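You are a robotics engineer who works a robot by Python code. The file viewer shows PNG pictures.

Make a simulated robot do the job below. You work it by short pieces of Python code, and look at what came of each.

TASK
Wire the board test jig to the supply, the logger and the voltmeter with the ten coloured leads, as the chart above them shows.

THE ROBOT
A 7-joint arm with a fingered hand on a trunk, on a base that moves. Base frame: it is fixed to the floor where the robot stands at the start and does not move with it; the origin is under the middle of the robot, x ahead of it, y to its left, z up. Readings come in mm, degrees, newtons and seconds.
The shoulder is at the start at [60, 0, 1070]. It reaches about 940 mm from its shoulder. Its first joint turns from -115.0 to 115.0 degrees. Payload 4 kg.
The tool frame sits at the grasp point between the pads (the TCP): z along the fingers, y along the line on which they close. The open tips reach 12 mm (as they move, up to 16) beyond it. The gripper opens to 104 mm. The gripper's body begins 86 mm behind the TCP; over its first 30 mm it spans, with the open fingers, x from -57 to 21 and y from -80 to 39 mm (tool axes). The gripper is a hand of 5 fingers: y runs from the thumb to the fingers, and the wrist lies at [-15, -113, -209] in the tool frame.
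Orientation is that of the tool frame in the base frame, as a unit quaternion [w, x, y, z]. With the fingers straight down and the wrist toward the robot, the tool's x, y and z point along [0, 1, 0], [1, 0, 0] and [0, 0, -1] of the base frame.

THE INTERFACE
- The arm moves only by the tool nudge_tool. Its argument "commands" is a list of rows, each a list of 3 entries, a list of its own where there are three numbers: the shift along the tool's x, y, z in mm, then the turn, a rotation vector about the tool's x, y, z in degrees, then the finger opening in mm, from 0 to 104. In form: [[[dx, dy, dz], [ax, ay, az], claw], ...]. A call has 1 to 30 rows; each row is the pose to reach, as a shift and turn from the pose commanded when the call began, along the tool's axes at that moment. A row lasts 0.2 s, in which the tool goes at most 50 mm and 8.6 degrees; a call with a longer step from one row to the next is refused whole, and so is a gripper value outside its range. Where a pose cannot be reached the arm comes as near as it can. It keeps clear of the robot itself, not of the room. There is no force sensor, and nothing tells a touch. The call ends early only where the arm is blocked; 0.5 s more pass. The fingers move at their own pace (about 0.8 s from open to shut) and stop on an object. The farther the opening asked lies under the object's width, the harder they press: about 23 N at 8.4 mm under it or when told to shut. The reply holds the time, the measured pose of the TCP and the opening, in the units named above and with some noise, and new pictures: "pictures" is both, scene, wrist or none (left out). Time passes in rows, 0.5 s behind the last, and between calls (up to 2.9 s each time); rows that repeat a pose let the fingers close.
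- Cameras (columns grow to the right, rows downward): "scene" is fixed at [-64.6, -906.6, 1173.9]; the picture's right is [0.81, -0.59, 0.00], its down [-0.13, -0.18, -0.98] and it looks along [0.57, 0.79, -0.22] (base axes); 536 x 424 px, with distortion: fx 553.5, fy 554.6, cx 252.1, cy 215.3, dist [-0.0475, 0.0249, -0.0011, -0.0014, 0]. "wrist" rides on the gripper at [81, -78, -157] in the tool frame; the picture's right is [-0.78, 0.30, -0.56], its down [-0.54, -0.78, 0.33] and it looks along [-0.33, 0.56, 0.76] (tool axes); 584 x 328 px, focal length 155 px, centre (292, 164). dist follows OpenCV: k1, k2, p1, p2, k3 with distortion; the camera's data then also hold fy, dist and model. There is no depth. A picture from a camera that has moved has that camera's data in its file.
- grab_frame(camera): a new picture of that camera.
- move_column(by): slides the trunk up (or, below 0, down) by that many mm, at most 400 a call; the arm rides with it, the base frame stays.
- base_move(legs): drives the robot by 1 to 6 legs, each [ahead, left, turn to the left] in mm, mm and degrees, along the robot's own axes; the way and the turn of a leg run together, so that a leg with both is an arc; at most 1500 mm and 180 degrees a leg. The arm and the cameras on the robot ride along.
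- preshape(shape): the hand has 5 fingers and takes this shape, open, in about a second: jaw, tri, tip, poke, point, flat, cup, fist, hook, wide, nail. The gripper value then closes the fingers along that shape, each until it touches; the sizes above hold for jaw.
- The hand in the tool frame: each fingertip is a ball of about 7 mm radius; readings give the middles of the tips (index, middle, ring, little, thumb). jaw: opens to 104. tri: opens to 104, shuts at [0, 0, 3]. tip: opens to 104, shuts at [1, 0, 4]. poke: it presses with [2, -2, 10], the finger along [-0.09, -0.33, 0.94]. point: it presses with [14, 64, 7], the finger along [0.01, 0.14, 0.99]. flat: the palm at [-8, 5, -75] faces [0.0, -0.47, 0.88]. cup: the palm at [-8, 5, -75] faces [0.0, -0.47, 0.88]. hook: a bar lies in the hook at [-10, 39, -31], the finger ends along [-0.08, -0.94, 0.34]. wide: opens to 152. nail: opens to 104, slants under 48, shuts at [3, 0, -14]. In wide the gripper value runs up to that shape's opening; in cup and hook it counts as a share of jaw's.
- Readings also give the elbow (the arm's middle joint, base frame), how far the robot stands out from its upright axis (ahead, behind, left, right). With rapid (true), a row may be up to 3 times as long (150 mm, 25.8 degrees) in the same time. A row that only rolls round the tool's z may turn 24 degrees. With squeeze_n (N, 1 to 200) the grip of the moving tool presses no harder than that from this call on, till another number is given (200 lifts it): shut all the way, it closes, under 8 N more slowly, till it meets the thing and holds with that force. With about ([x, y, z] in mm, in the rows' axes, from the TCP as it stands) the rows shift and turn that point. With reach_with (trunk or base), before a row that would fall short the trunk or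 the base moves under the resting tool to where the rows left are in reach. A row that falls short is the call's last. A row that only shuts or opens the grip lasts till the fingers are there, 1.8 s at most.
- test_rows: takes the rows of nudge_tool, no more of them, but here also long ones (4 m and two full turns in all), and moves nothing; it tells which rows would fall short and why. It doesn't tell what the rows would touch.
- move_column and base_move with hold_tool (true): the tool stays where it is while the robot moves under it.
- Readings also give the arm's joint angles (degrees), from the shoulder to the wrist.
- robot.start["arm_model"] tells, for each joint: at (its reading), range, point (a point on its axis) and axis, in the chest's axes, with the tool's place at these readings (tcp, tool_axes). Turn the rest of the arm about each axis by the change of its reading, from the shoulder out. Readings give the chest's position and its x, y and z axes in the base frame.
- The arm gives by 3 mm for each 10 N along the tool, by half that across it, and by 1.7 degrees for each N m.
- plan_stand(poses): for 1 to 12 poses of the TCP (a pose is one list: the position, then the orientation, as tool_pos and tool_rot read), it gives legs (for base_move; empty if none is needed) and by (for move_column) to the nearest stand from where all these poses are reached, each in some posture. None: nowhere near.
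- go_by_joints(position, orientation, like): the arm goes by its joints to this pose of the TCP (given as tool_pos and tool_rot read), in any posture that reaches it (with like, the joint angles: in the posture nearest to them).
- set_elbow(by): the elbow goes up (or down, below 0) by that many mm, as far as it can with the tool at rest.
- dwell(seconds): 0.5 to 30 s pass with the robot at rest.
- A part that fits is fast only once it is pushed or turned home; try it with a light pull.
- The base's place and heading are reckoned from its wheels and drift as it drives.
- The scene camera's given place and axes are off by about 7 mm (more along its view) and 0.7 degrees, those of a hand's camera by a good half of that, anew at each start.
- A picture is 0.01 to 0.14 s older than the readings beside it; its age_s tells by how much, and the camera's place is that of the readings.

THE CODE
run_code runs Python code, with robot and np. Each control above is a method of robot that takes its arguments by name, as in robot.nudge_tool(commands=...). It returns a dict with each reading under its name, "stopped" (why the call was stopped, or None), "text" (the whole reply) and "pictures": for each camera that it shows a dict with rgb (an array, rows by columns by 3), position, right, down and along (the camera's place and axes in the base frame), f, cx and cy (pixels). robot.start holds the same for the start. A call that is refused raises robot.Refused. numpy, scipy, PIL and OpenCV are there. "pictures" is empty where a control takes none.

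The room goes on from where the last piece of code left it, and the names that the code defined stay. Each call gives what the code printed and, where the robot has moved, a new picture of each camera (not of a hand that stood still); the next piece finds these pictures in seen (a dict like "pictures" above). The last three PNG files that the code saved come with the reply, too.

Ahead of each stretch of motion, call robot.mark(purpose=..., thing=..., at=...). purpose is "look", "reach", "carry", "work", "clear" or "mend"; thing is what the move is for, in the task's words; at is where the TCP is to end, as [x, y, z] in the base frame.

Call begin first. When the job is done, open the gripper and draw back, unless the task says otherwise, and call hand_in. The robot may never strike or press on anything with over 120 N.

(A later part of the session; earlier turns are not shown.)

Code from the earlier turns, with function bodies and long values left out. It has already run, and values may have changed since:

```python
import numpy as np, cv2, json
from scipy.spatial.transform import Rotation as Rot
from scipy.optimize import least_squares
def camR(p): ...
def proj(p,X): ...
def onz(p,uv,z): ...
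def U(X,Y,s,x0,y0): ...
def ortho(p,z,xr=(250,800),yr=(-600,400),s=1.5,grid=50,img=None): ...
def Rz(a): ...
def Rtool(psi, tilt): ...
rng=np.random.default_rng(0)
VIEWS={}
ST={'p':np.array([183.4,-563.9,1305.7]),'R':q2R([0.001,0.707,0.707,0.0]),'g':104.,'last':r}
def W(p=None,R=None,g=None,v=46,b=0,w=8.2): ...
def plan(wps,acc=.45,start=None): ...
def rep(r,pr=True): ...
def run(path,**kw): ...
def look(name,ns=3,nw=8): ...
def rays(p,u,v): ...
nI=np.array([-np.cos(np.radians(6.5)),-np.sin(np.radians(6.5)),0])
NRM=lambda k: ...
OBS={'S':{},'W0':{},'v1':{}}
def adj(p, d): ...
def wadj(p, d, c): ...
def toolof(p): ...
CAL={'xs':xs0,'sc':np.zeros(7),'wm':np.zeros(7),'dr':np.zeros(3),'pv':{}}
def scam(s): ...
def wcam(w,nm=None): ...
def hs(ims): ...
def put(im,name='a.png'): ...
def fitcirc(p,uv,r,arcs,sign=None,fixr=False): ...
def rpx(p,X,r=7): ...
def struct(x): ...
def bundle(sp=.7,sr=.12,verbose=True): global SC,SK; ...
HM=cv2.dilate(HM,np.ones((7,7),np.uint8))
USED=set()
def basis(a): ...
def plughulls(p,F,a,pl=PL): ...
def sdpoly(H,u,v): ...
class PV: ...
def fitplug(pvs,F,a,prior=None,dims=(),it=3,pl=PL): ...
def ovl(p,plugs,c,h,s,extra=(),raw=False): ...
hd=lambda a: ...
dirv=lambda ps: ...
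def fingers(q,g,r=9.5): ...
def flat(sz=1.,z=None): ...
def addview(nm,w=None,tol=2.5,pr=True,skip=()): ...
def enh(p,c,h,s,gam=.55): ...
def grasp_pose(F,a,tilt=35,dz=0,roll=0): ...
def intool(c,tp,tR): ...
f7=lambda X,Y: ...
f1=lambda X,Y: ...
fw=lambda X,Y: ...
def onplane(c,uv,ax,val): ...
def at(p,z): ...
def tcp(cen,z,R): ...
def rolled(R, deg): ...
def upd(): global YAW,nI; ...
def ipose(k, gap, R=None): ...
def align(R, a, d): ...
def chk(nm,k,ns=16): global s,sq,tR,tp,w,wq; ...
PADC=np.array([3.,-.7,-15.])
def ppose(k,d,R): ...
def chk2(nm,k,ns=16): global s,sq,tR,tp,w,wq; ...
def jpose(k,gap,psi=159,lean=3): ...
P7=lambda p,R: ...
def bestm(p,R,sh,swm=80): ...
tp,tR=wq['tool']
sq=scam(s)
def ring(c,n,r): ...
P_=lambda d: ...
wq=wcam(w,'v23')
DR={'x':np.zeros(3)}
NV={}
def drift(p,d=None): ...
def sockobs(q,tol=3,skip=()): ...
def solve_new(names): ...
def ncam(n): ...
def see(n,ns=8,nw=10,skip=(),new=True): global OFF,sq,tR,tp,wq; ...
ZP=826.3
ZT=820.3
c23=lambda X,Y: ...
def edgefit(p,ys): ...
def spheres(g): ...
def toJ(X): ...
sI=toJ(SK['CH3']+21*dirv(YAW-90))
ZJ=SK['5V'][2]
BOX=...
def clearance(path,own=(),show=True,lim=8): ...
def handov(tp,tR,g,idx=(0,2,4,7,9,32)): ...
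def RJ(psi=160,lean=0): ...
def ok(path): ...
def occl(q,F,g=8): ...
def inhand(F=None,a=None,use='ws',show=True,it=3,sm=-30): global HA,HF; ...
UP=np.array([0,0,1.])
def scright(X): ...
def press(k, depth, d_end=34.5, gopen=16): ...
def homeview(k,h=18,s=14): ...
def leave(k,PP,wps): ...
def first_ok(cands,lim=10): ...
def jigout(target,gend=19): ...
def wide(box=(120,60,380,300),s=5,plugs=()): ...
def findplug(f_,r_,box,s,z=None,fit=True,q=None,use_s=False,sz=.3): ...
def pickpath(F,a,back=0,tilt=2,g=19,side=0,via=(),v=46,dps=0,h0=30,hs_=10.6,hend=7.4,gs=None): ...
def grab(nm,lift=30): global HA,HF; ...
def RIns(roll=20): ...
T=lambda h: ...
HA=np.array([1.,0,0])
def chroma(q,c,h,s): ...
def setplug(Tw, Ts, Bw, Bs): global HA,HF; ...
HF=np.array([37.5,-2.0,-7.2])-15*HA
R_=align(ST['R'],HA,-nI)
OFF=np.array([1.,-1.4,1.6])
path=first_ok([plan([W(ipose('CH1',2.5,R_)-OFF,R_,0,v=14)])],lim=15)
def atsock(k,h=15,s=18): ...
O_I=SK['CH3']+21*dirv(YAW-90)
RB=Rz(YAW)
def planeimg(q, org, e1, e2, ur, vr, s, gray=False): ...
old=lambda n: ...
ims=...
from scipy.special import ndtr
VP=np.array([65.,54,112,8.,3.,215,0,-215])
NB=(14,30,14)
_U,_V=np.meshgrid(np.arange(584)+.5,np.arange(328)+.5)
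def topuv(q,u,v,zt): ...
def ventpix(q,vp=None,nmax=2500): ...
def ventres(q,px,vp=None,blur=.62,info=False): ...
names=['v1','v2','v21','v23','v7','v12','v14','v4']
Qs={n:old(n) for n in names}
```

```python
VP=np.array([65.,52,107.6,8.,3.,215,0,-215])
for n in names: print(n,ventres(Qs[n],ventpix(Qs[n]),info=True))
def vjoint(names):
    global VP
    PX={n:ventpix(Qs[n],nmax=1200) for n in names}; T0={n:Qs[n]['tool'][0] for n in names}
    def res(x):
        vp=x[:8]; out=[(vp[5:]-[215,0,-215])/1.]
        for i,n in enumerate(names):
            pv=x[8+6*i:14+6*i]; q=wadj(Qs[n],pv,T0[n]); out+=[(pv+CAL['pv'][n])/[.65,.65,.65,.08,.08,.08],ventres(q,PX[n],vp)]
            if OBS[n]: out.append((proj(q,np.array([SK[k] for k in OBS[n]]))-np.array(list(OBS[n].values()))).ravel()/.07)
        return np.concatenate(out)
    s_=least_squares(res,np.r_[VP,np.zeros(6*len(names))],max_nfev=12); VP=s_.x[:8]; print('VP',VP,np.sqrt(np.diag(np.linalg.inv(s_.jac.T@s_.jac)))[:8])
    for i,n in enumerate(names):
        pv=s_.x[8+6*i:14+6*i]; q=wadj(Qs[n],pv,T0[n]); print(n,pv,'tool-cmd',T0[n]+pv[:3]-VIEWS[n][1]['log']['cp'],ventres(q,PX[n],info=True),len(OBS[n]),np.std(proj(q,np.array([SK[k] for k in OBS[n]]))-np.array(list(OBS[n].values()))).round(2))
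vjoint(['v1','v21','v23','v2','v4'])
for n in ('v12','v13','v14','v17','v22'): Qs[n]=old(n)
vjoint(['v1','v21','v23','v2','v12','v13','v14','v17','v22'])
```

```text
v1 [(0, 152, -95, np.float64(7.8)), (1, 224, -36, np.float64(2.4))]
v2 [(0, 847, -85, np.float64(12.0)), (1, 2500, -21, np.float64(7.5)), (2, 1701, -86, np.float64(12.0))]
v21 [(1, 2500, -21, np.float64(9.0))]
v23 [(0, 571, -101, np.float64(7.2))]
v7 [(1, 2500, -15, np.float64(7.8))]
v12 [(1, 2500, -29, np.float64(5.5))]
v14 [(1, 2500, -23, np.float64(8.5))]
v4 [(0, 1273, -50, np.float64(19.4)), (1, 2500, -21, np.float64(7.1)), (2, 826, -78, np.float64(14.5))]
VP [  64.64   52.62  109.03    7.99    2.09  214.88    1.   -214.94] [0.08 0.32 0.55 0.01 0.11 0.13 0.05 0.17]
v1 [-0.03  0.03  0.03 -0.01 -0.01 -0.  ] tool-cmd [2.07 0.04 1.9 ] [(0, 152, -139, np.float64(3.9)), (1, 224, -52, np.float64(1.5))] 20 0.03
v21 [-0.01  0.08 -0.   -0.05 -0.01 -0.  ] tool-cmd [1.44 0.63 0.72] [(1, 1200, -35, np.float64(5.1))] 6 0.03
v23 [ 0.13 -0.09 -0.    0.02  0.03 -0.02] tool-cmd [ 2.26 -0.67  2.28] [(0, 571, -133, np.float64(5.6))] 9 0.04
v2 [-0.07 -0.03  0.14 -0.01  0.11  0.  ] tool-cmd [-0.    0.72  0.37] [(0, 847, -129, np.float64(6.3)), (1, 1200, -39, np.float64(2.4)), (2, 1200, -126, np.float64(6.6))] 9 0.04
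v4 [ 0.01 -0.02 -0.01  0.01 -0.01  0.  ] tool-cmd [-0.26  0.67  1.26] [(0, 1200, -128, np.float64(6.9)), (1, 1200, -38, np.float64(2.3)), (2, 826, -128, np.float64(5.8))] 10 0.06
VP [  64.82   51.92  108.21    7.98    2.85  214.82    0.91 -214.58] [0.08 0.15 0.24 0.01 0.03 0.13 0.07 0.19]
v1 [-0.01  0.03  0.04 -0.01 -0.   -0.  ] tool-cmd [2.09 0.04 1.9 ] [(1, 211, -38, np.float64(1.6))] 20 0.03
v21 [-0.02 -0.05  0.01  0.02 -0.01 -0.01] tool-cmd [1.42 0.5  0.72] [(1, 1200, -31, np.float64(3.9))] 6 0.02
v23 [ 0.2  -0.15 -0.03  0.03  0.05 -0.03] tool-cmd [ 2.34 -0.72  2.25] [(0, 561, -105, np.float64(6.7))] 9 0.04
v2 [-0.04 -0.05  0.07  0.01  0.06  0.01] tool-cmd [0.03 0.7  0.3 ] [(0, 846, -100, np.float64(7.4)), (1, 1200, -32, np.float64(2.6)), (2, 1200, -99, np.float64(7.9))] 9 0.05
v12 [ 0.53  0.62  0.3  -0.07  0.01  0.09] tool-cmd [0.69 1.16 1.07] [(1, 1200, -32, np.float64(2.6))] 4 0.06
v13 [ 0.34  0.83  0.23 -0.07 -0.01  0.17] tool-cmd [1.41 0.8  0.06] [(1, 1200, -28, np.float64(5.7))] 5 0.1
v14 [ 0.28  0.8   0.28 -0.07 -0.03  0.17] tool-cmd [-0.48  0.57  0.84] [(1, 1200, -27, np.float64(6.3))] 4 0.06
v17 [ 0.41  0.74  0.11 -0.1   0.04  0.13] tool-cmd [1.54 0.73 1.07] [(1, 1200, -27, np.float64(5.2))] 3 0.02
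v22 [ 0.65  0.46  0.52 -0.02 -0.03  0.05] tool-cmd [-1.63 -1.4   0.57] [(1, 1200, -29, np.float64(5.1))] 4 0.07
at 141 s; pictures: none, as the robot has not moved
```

```python
BOX['instr']=((sI[0],sI[1]-287,ZT-ZJ),(350,sI[1]+287,970-ZJ))
def ventres(q,px,vp=None,blur=.62,info=False,ex=.1):
    vp=VP if vp is None else vp; out=[]; inf=[]
    for i,u,v,ga,gb,I in px:
        A,B=topuv(q,u,v,vp[0]); sa_,sb_=np.hypot(blur*ga,ex),np.hypot(blur*gb,ex); k=(B-vp[5+i])/vp[3]+(NB[i]-1)/2; m=0
        for dk in (-1,0,1):
            kk=np.round(k)+dk; e=(k-kk)*vp[3]; m=m+((kk>=0)&(kk<NB[i]))*(ndtr((e+vp[4]/2)/sb_)-ndtr((e-vp[4]/2)/sb_))
        m=m*(ndtr((A-vp[1])/sa_)-ndtr((A-vp[2])/sa_)); a_,b_=(A-A.mean())/30,(B-B.mean())/50; cn=30. if i==1 else 100.
        X=np.c_[np.ones(len(m)),a_,b_,b_*b_,m,m*b_]; c=np.linalg.lstsq(X,I,rcond=None)[0]
        if c[4]>-.4*cn: c[4]=-.4*cn; c[5]=0; c[:4]=np.linalg.lstsq(X[:,:4],I-c[4]*m,rcond=None)[0]
        e=X@c-I; out.append(e/cn*6/np.sqrt(len(m)/100)); inf.append((i,len(m),round(c[4]),round(float(e.std()),1)))
    return inf if info else (np.concatenate(out) if out else np.zeros(0))
def solve_new(names,free=False,ex=.1):
    def res(x):
        out=[x[:3]/[4,4,.3]] if free else [(x[:3]-DR['x'])/[.01,.01,.001]]
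        for i,n in enumerate(names):
            v=NV[n]; pv=x[3+6*i:9+6*i]; q=adj(drift(wadj(v['w'],pv,v['tp']),x[:3]),CAL['wm']); out+=[pv/[.7,.7,.7,.09,.09,.09],(v['tp']+pv[:3]-v['read'])/.8]
            if v['o']: out.append((proj(q,np.array([SK[k] for k in v['o']]))-np.array(list(v['o'].values()))).ravel()/.08)
            if v.get('px'): out.append(ventres(q,v['px'],ex=ex))
        return np.concatenate(out)
    s_=least_squares(res,np.r_[DR['x'],np.concatenate([NV[n]['pv'] for n in names])],loss='soft_l1',f_scale=2,max_nfev=15)
    if free: DR['x']=s_.x[:3]
    for i,n in enumerate(names): NV[n]['pv']=s_.x[3+6*i:9+6*i]
def locate(n):
    v=NV[n]; v['px']=ventpix(ncam(n),nmax=800)
    if v['px']: solve_new([n],ex=1.3); v['px']=ventpix(ncam(n),nmax=800)
    solve_new([n])
def see(n,ns=6,nw=6,skip=(),new=True):
    global sq,wq,tp,tR,OFF
    s,w=look(n,ns,nw) if new else VIEWS[n]; L=w['log']
    NV[n]=dict(w=w,tp=toolof(w)[0],read=L['p']+L['R']@[.4,0,-.3],pv=np.zeros(6)); NV[n]['o']=sockobs(adj(drift(w),CAL['wm']),skip=skip)
    locate(n)
    wq=ncam(n); sq=scam(s); tp,tR=wq['tool']; OFF=tp-ST['p']
    print(n,'OFF',OFF.round(1),'dR',np.degrees(Rot.from_matrix(tR@ST['R'].T).as_rotvec()).round(1),'nsock',len(NV[n]['o']),'vents',ventres(wq,NV[n]['px'],info=True))
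NV['y8']['o']={k:v for k,v in NV['y8']['o'].items()}
good=['v24','y1','y2','y3','y10','y12','y13','y14','y16','y17']
for n in good: locate(n)
solve_new(good,free=True); print('drift',DR['x'])
for n in good:
    q=ncam(n); print(n,NV[n]['pv'],'OFF',q['tool'][0]-NV[n]['w']['log']['cp'],ventres(q,NV[n]['px'],info=True),len(NV[n]['o']))
q=ncam('y16'); sq,wq=scam(VIEWS['y16'][0]),q; tp,tR=q['tool']
setplug(U(103,245,16,262,163),U(1252-708,348,22,238,206),U(470,420,16,262,163),U(885-708,347,22,238,206))
see('y17',new=False); atsock('CH1')
```

```text
drift [-0.27 -1.76  0.2 ]
v24 [-0.89 -1.34 -0.28 -0.02  0.02 -0.05] OFF [  1.94 101.08 -66.53] [] 1
y1 [-0.45 -0.69  0.5   0.01 -0.04 -0.09] OFF [ 1.07 -0.99  3.32] [] 2
y2 [-0.97 -0.1   0.16 -0.02 -0.03 -0.02] OFF [ 1.6  -1.09  1.93] [] 2
y3 [ 1.03 -1.    0.27  0.15 -0.02 -0.07] OFF [ 1.45 -1.47  1.28] [] 8
y10 [ 0.52  0.28 -0.53 -0.04 -0.1   0.02] OFF [ 2.02 -0.31  1.63] [(0, 800, -104, 4.5), (1, 800, -34, 1.7)] 1
y12 [-1.93  0.38 -0.09  0.01 -0.02 -0.07] OFF [ 1.3  -1.59  2.17] [] 2
y13 [-0.1   0.82  0.24  0.   -0.01 -0.  ] OFF [ 1.13 -1.5   1.52] [] 1
y14 [-0.52 -0.65  0.55  0.   -0.03 -0.06] OFF [ 0.08 -0.35  2.48] [] 2
y16 [-0.03  0.9  -0.8  -0.06 -0.02 -0.01] OFF [ 1.62 -0.61  2.26] [(0, 800, -106, 5.1), (1, 800, -35, 1.8)] 1
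y17 [-0.26  2.08  0.02 -0.02 -0.02  0.01] OFF [ 1.99 -1.2   1.44] [(0, 800, -99, 8.7), (1, 800, -35, 2.2)] 0
tip [37.67 -1.42 -6.14] HA [ 0.99 -0.03  0.15] at pads [  3.    -0.26 -11.34] [[-0.25, -0.74], [-0.41, 0.14]]
y17 OFF [ 1.9 -1.2  1.5] dR [-0.3  0.3  0. ] nsock 0 vents [(0, 800, -100, 8.6), (1, 800, -35, 2.2)]
tip-mouth [-1.18 -0.79 -1.12]
at 141 s; pictures: a.png
```

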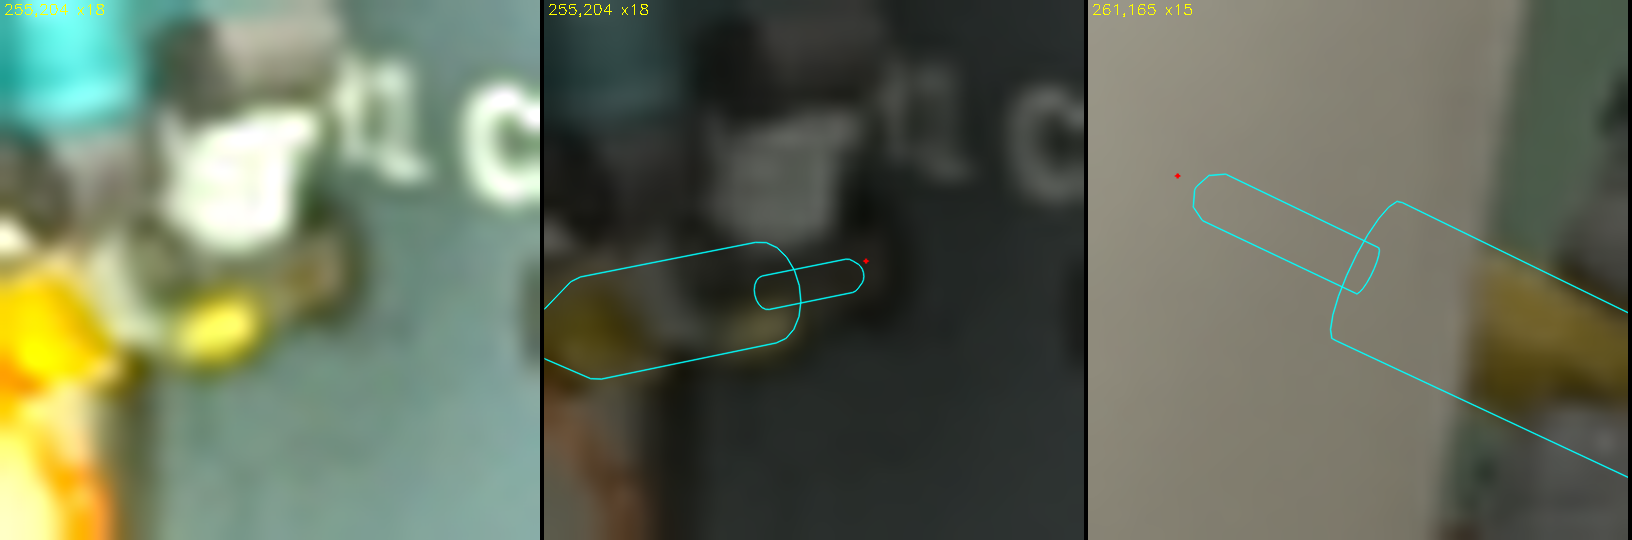

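```python
def feed(k,corr,gap,depth=8.5):
    # corr in the bench frame; gap: pin tip to mouth before the move
    n=NRM(k); R=ST['R']; p0=ST['p']+RB@np.array(corr,float); L=gap+depth
    robot.mark(purpose='work',thing='plug into %s'%k,at=[float(v) for v in p0-n*(gap+15)])
    run([(p0+n*max(0,1.8-gap),R,0.)]+[(p0-n*d,R,0.) for d in np.linspace(0,L,5)[1:]])
feed('CH1',[0,.8,1.5],1.2); see('y18',10,4); atsock('CH1')
```

```text
t=142.8 cmd=[610.8  -0.4 893.3] d=[ 0.9 -1.3  1.3] dr=[-0.1  0.3 -0.1] gw=6.2 idx=[  3.8   9.4 -13.2] th=[  1.9 -13.1 -15.3] q=[ -7  78  40  68  89 -98 -24] ch=1198.0 
y18 OFF [ 1.7 -0.9  2. ] dR [-0.2  0.3  0.1] nsock 0 vents [(0, 800, -94, 9.4), (1, 800, -34, 2.2)]
tip-mouth [8.32 0.36 0.97]
at 143 s; pictures: scene, wrist, a.png
```

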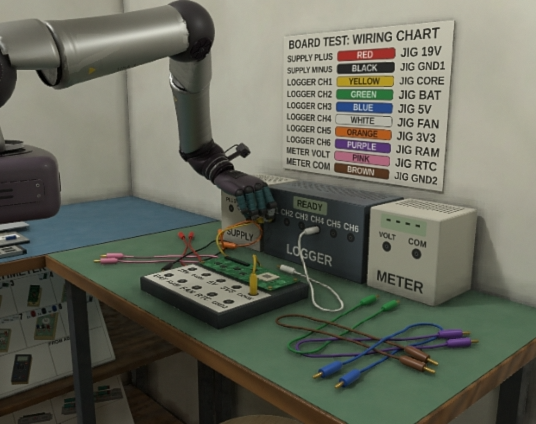

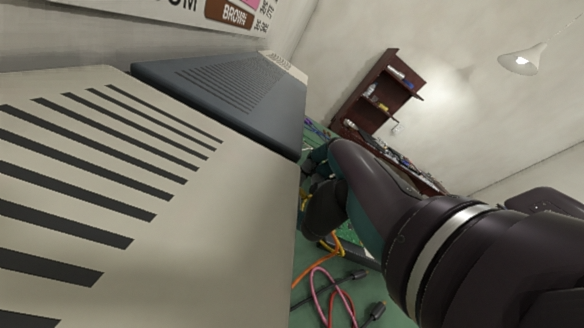

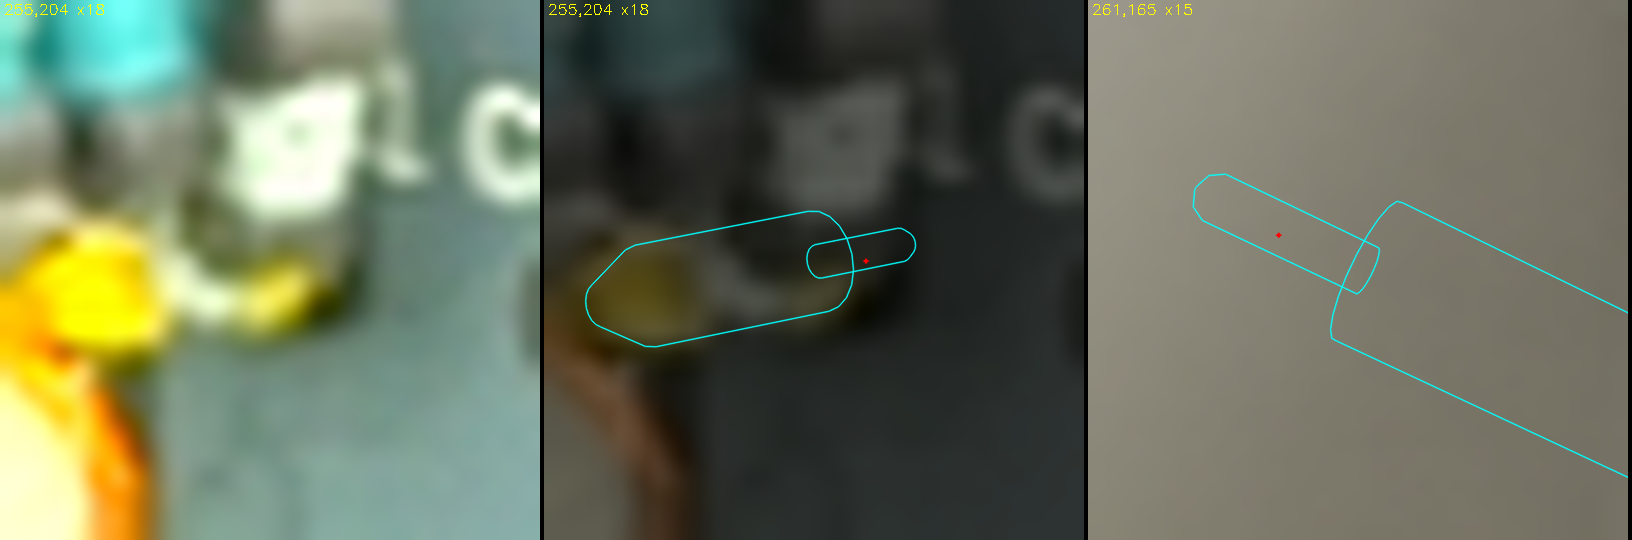

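```python
import inspect
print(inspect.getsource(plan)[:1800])
for k,v in SK.items(): print(k,np.round(v,1),np.round(NRM(k),3), np.round(toJ(v),1))
print(BOX); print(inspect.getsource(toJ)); print(ST, OFF, HF, HA)
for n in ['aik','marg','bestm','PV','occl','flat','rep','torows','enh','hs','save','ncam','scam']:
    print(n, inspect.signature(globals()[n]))
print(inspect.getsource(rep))
```

```text
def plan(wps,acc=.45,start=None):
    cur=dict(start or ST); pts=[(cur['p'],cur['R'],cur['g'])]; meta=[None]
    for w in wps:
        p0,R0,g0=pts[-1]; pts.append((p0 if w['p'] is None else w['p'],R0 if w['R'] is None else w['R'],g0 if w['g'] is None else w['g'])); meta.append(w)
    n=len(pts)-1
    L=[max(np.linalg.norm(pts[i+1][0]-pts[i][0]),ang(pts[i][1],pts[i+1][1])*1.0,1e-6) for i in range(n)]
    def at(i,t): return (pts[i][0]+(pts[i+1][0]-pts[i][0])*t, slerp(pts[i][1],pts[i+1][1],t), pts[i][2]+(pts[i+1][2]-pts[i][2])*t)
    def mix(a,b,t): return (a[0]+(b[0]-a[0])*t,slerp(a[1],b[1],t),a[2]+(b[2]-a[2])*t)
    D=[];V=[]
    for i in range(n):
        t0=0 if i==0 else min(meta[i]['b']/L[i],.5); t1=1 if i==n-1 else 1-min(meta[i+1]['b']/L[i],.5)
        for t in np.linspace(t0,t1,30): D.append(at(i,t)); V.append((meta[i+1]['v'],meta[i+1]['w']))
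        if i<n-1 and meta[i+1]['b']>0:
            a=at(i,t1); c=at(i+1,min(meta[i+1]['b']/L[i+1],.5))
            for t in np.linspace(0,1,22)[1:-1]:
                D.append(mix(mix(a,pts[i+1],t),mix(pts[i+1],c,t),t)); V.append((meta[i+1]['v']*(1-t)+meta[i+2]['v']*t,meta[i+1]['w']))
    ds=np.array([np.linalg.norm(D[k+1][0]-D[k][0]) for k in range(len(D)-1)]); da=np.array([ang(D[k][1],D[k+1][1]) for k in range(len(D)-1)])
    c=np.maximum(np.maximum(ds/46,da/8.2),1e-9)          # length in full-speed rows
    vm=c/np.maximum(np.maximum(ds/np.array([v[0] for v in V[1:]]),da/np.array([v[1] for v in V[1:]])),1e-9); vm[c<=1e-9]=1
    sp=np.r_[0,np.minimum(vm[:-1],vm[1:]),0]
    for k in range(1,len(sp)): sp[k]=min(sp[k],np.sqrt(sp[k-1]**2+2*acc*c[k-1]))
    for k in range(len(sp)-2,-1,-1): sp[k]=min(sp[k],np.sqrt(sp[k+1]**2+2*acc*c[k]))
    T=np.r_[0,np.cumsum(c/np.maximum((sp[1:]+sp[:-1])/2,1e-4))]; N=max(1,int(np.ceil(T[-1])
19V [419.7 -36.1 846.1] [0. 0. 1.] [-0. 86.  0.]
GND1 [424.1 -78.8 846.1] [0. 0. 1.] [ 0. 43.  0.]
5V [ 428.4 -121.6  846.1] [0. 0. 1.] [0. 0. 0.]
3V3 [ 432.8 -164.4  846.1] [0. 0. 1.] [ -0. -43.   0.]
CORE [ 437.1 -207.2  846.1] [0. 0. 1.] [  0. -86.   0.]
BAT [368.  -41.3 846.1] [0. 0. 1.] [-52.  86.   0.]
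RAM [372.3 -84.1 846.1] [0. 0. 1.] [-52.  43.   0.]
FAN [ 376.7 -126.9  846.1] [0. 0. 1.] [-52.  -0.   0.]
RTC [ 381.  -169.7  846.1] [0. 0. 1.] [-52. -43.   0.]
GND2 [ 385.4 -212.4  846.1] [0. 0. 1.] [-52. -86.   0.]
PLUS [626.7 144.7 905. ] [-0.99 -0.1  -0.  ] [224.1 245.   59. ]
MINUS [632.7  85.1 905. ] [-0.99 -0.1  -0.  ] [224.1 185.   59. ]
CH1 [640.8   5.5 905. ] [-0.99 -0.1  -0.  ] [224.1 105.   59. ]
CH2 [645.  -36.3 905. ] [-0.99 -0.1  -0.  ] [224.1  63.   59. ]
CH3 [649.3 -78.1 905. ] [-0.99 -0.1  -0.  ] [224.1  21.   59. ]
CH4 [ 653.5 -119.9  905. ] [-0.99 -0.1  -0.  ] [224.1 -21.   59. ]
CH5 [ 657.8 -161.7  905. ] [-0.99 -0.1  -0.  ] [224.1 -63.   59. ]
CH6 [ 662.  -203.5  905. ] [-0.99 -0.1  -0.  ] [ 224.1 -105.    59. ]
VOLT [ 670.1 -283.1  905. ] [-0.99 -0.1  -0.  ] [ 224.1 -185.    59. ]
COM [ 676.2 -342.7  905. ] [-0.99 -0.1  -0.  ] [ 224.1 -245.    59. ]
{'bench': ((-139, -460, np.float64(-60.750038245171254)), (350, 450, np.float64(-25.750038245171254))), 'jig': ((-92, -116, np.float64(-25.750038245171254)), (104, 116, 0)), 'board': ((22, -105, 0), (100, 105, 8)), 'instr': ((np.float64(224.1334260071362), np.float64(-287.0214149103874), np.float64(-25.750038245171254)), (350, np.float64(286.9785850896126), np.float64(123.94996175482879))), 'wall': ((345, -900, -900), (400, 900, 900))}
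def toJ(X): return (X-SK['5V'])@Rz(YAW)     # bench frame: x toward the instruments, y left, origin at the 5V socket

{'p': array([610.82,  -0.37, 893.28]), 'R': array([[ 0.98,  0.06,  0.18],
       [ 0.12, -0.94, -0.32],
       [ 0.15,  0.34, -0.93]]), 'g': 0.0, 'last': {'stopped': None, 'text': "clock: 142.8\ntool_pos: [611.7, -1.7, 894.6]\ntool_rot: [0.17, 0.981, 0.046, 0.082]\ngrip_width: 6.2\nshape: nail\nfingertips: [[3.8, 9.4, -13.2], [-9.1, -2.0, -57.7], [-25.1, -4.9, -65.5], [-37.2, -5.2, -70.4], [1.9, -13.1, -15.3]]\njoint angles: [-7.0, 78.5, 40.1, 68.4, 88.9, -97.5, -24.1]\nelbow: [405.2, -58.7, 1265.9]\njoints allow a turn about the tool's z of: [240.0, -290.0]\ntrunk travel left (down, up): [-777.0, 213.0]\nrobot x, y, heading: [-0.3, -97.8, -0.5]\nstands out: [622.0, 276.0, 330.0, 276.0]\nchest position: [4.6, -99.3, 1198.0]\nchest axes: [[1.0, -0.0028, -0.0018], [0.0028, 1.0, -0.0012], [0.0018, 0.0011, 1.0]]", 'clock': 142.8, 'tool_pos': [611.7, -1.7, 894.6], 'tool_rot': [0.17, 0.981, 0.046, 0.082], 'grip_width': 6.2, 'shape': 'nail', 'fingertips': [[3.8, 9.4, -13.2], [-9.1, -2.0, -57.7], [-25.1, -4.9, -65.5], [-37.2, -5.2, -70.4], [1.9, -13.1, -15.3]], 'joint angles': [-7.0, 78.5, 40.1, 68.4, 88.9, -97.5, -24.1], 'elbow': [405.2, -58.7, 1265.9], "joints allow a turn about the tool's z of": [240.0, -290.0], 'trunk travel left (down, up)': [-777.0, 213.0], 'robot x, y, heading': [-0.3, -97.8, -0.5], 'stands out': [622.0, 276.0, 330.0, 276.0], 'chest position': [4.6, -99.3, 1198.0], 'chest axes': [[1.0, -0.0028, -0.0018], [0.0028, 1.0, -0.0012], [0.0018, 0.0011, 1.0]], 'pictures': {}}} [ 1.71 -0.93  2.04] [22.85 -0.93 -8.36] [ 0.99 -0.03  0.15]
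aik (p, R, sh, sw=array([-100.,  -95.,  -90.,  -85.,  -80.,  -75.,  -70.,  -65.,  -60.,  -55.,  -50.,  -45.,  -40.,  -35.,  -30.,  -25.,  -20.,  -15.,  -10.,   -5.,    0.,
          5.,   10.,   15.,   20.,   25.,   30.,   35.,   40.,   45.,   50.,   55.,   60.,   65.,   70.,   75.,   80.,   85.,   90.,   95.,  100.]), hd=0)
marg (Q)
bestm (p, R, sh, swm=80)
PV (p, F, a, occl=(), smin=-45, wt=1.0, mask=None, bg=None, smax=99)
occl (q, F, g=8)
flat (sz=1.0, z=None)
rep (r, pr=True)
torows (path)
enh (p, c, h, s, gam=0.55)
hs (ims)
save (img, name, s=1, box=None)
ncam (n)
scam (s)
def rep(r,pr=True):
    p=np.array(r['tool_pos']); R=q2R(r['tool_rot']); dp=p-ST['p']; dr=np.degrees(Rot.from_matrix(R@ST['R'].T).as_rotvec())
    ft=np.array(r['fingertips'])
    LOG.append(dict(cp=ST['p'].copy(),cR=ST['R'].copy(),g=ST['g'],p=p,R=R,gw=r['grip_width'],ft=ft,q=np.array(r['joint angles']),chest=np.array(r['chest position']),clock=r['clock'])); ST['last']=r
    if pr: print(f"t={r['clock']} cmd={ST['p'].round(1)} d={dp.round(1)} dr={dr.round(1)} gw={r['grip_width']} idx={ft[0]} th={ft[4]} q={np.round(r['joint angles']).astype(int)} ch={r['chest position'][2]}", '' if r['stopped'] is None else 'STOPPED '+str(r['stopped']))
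at 143 s; pictures: none, as the robot has not moved
```

```python
robot.mark(purpose='work',thing='yellow plug into CH1, press home',at=[float(v) for v in ST['p']-NRM('CH1')*2])
PP=press('CH1',8.3)
see('y19',6,6)
pad=tp+tR@PADC; print('pads from mouth',(pad-SK['CH1'])@NRM('CH1')-.7)
put(hs([homeview('CH1'),homeview('CH4'),chroma(sq,SK['CH1']+15*NRM('CH1'),18,14)]))
```

```text
t=146.8 cmd=[603.8  -2.7 890. ] d=[-1.2 -2.7  1.4] dr=[-0.1  0.4  0. ] gw=0.1 idx=[  3.6   3.4 -13.6] th=[  1.6  -8.8 -15.1] q=[ -6  78  40  71  89 -97 -22] ch=1197.7 
y19 OFF [-1.3 -1.4  1.9] dR [-0.3  0.3  0.1] nsock 0 vents [(0, 800, -103, 8.5), (1, 800, -36, 2.2)]
pads from mouth 37.47963173109052
at 147 s; pictures: scene, wrist, a.png
```

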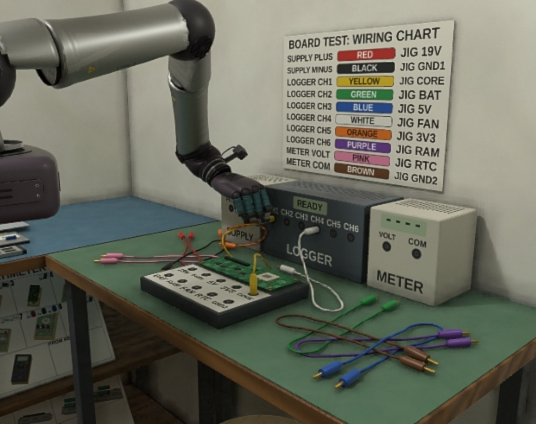

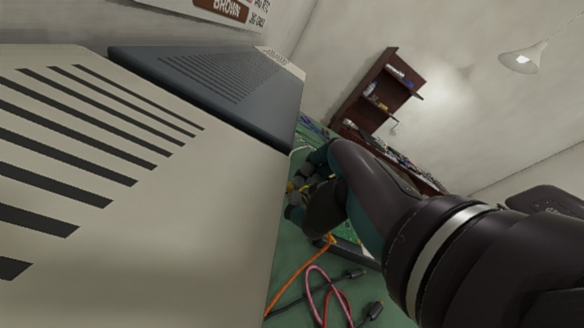

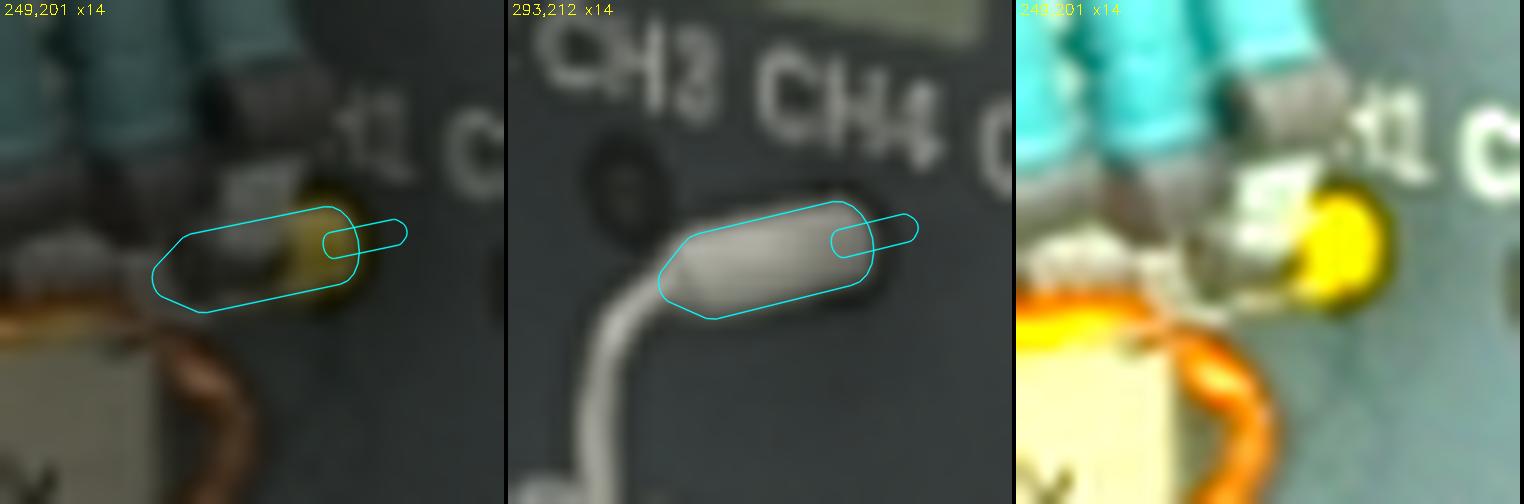

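```python
im=cv2.resize((255*(np.clip(sq['rgbf'][190:320,80:340],0,255)/255)**.7).astype(np.uint8),None,fx=6,fy=6,interpolation=cv2.INTER_CUBIC); put(im,'a.png')
put(wide((230,120,430,328),5),'b.png')
```

```text
at 147 s; pictures: a.png, b.png
```

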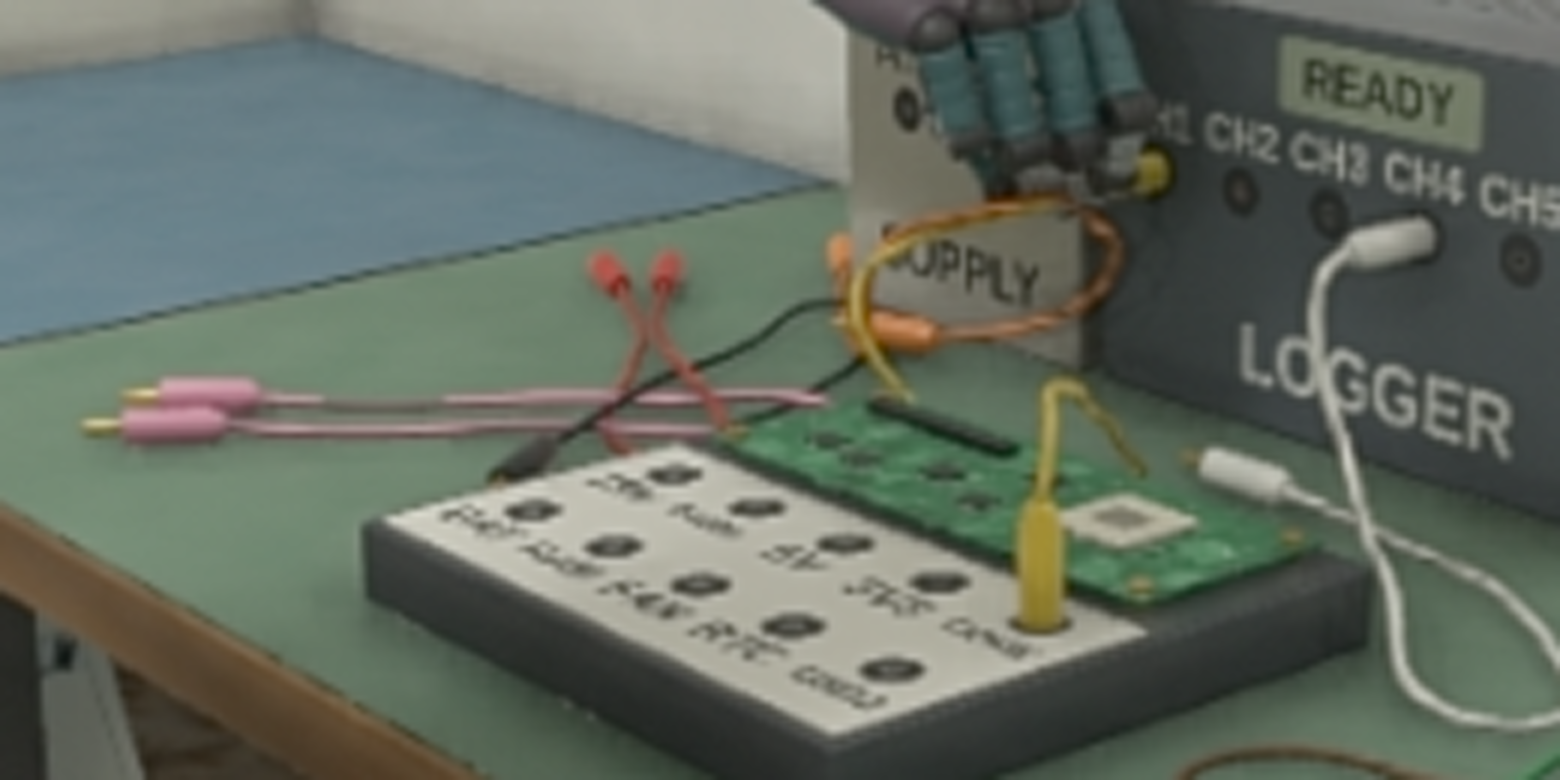

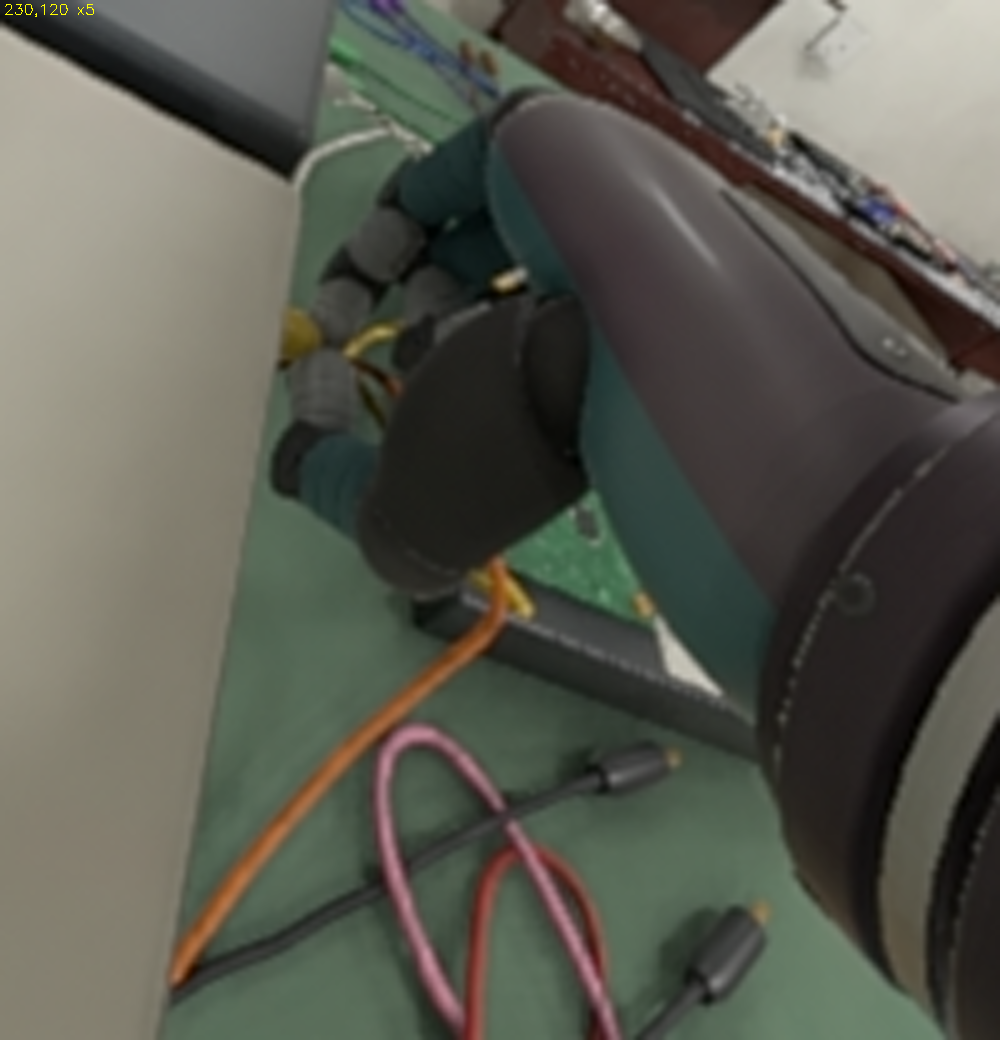

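```python
for nm,px in dict(O1r=(935,335),O1m=(880,328),O1f=(845,320),O2=(840,250),top=(1080,205),bend=(1115,260),R1=(605,268),R2=(667,270)).items():
    u=U(*px,6,80,190)
    print(nm,[ (np.round(onz(sq,u,z)),np.round(toJ(onz(sq,u,z)))[:2].tolist()) for z in (826,840,860,880)])
put(hs([chroma(sq,onz(sq,U(880,310,6,80,190),826),26,14)]),'a.png')
put(ortho(sq,ZP,(300,760),(-150,400),2.2),'b.png')
```

```text
O1r [(array([613., 107., 826.]), [207.0, 209.0]), (array([586.,  66., 840.]), [176.0, 171.0]), (array([547.,   8., 860.]), [131.0, 117.0]), (array([508., -51., 880.]), [86.0, 62.0])]
O1m [(array([602., 127., 826.]), [197.0, 230.0]), (array([575.,  85., 840.]), [166.0, 191.0]), (array([536.,  26., 860.]), [122.0, 136.0]), (array([498., -34., 880.]), [78.0, 81.0])]
O1f [(array([597., 145., 826.]), [194.0, 248.0]), (array([570., 102., 840.]), [164.0, 208.0]), (array([532.,  42., 860.]), [120.0, 152.0]), (array([494., -19., 880.]), [76.0, 96.0])]
O2 [(array([653., 237., 826.]), [260.0, 334.0]), (array([624., 191., 840.]), [226.0, 291.0]), (array([583., 125., 860.]), [178.0, 230.0]), (array([541.,  59., 880.]), [131.0, 168.0])]
top [(array([781., 242., 826.]), [388.0, 326.0]), (array([747., 196., 840.]), [349.0, 284.0]), (array([698., 130., 860.]), [294.0, 223.0]), (array([649.,  63., 880.]), [239.0, 162.0])]
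bend [(array([736., 157., 826.]), [334.0, 246.0]), (array([704., 114., 840.]), [298.0, 206.0]), (array([658.,  53., 860.]), [246.0, 150.0]), (array([611.,  -9., 880.]), [193.0, 94.0])]
R1 [(array([559., 269., 826.]), [170.0, 375.0]), (array([534., 221., 840.]), [140.0, 330.0]), (array([498., 153., 860.]), [97.0, 267.0]), (array([462.,  86., 880.]), [55.0, 203.0])]
R2 [(array([578., 251., 826.]), [187.0, 355.0]), (array([552., 204., 840.]), [156.0, 312.0]), (array([515., 137., 860.]), [113.0, 249.0]), (array([478.,  71., 880.]), [69.0, 186.0])]
at 147 s; pictures: a.png, b.png
```

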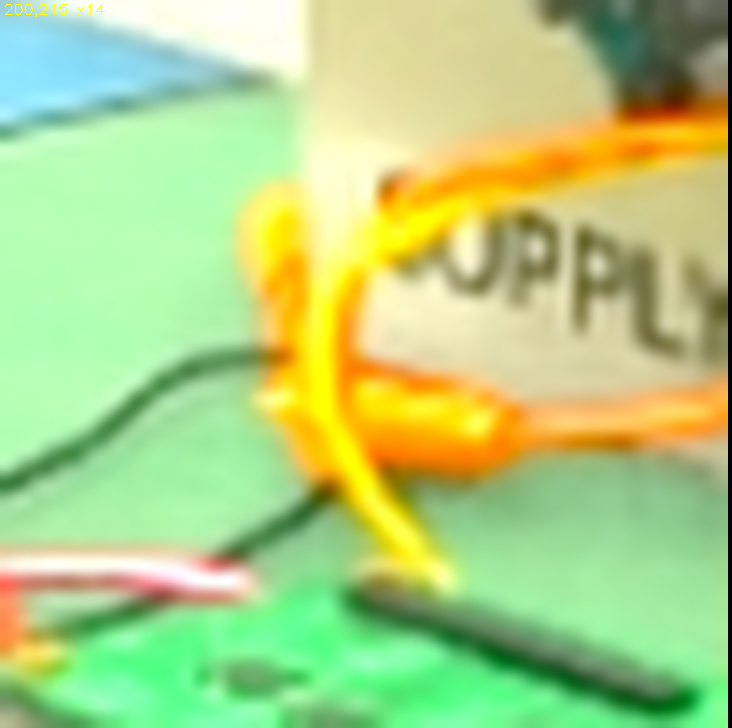

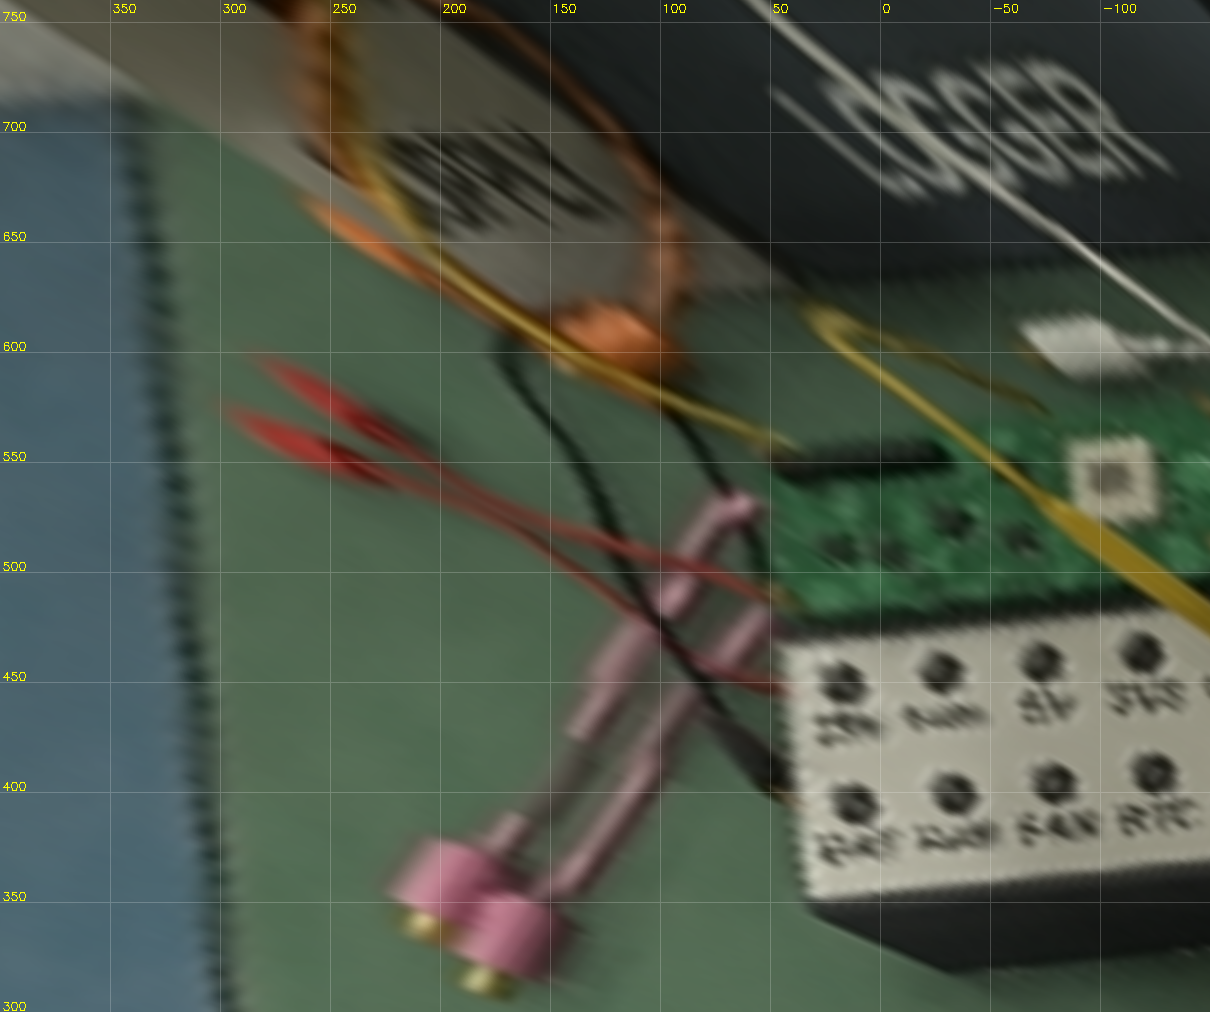

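```python
print(toJ(wq['position']),wq['position'])
pts=[(495,570),(497,610),(485,640),(400,715),(300,815),(180,975)]
x0,y0,s=195,205,14
im=cv2.resize((255*(np.clip(sq['rgbf'][y0:y0+70,x0:x0+90],0,255)/255)**.7).astype(np.uint8),None,fx=s,fy=s,interpolation=cv2.INTER_LANCZOS4)
cols=[(255,0,0),(0,255,0),(0,0,255),(255,0,255),(0,255,255),(255,255,255)]
for px,c in zip(pts,cols):
    u=U(*px,5,230,120)
    for z in range(820,911,10):
        X=onz(wq,u,z); uv=(proj(sq,X)[0]-[x0,y0])*s
        cv2.circle(im,tuple(int(v) for v in uv),3,c,-1)
        if z%20==0: cv2.putText(im,str(z),(int(uv[0])+4,int(uv[1])),0,.35,c,1)
    print(px,[np.round(toJ(onz(wq,u,z)))[:2].tolist() for z in (823,840,860,880,900)])
put(im)
```

```text
[248.11 232.92 180.26] [ 651.72  135.17 1026.31]
(495, 570) [[67.0, 83.0], [83.0, 95.0], [100.0, 110.0], [118.0, 125.0], [136.0, 140.0]]
(497, 610) [[68.0, 97.0], [83.0, 109.0], [101.0, 122.0], [119.0, 135.0], [136.0, 149.0]]
(485, 640) [[75.0, 109.0], [89.0, 120.0], [106.0, 132.0], [123.0, 144.0], [140.0, 156.0]]
(400, 715) [[108.0, 140.0], [120.0, 148.0], [134.0, 157.0], [148.0, 166.0], [161.0, 175.0]]
(300, 815) [[138.0, 171.0], [147.0, 176.0], [158.0, 182.0], [169.0, 188.0], [180.0, 194.0]]
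(180, 975) [[163.0, 203.0], [170.0, 206.0], [178.0, 208.0], [187.0, 211.0], [195.0, 214.0]]
at 147 s; pictures: a.png
```

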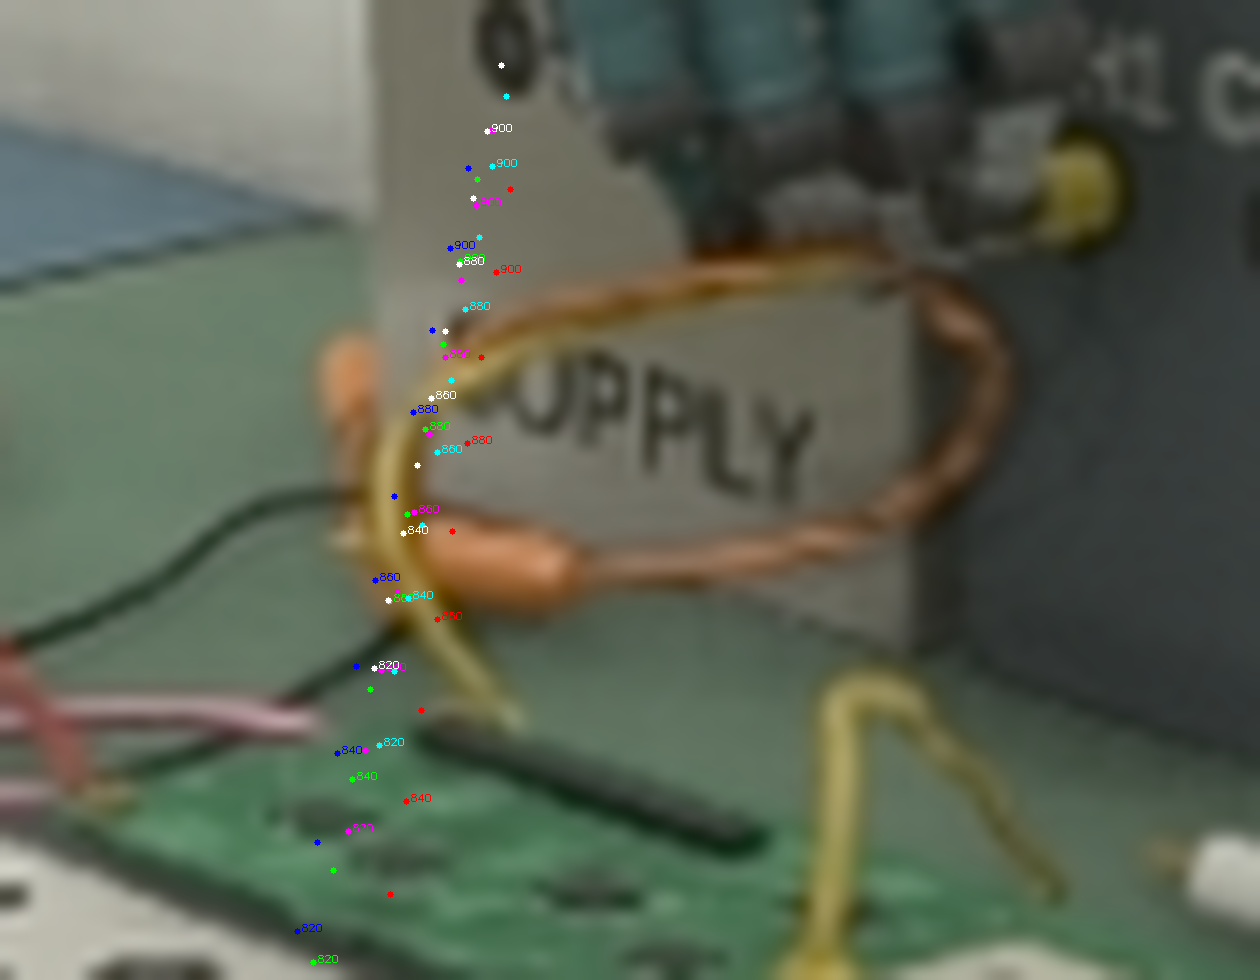

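```python
def fromJ(x,y,z=None):
    P=SK['5V']+RB@np.array([x,y,0.]); 
    if z is not None: P[2]=z
    return P
Rh=Rtool(66,0); ph=fromJ(132,168,935)-Rh@PADC-np.array([1.5,-1.2,1.6])
R=ST['R']; p0=PP(43); n=NRM('CH1')
path=[(p0,R,20.)]+plan([W(p0-R[:,2]*28+n*6,R,20,v=25,b=14),W(ph,Rh,20)],start=dict(p=p0,R=R,g=20.))
USED.add('CH1'); clearance(path,lim=14); USED.discard('CH1')
leave('CH1',PP,lambda p,R:[W(ph,Rh,20)])
see('o0',6,6)
put(hs([homeview('CH1'),homeview('CORE')]),'a.png'); put(wide((120,40,420,300),5),'b.png')
```

```text
12 rows; near: {'CH1': (10.5, 0, (3, -19, -15))}
t=147.9 cmd=[595.4  -3.6 890. ] d=[ 3.5 -2.   1.8] dr=[-0.1  0.3 -0.1] gw=0.1 idx=[  3.6   3.8 -13.5] th=[  2.   -9.7 -14.7] q=[ -6  78  40  72  89 -97 -21] ch=1197.8 
10 rows; near: {}
t=151.4 cmd=[540.7  57.  918.4] d=[ 2.1 -1.8  0.6] dr=[-0.2  0.4 -0.1] gw=19.8 idx=[  2.7  16.5 -13. ] th=[  1.9 -18.5 -15.4] q=[ 11  61  49 106  73 -61 -56] ch=1197.2 
o0 OFF [ 1.5 -0.8  1.6] dR [-0.1  0.4  0. ] nsock 10 vents [(0, 800, -99, 7.7)]
at 151 s; pictures: scene, wrist, a.png, b.png
```

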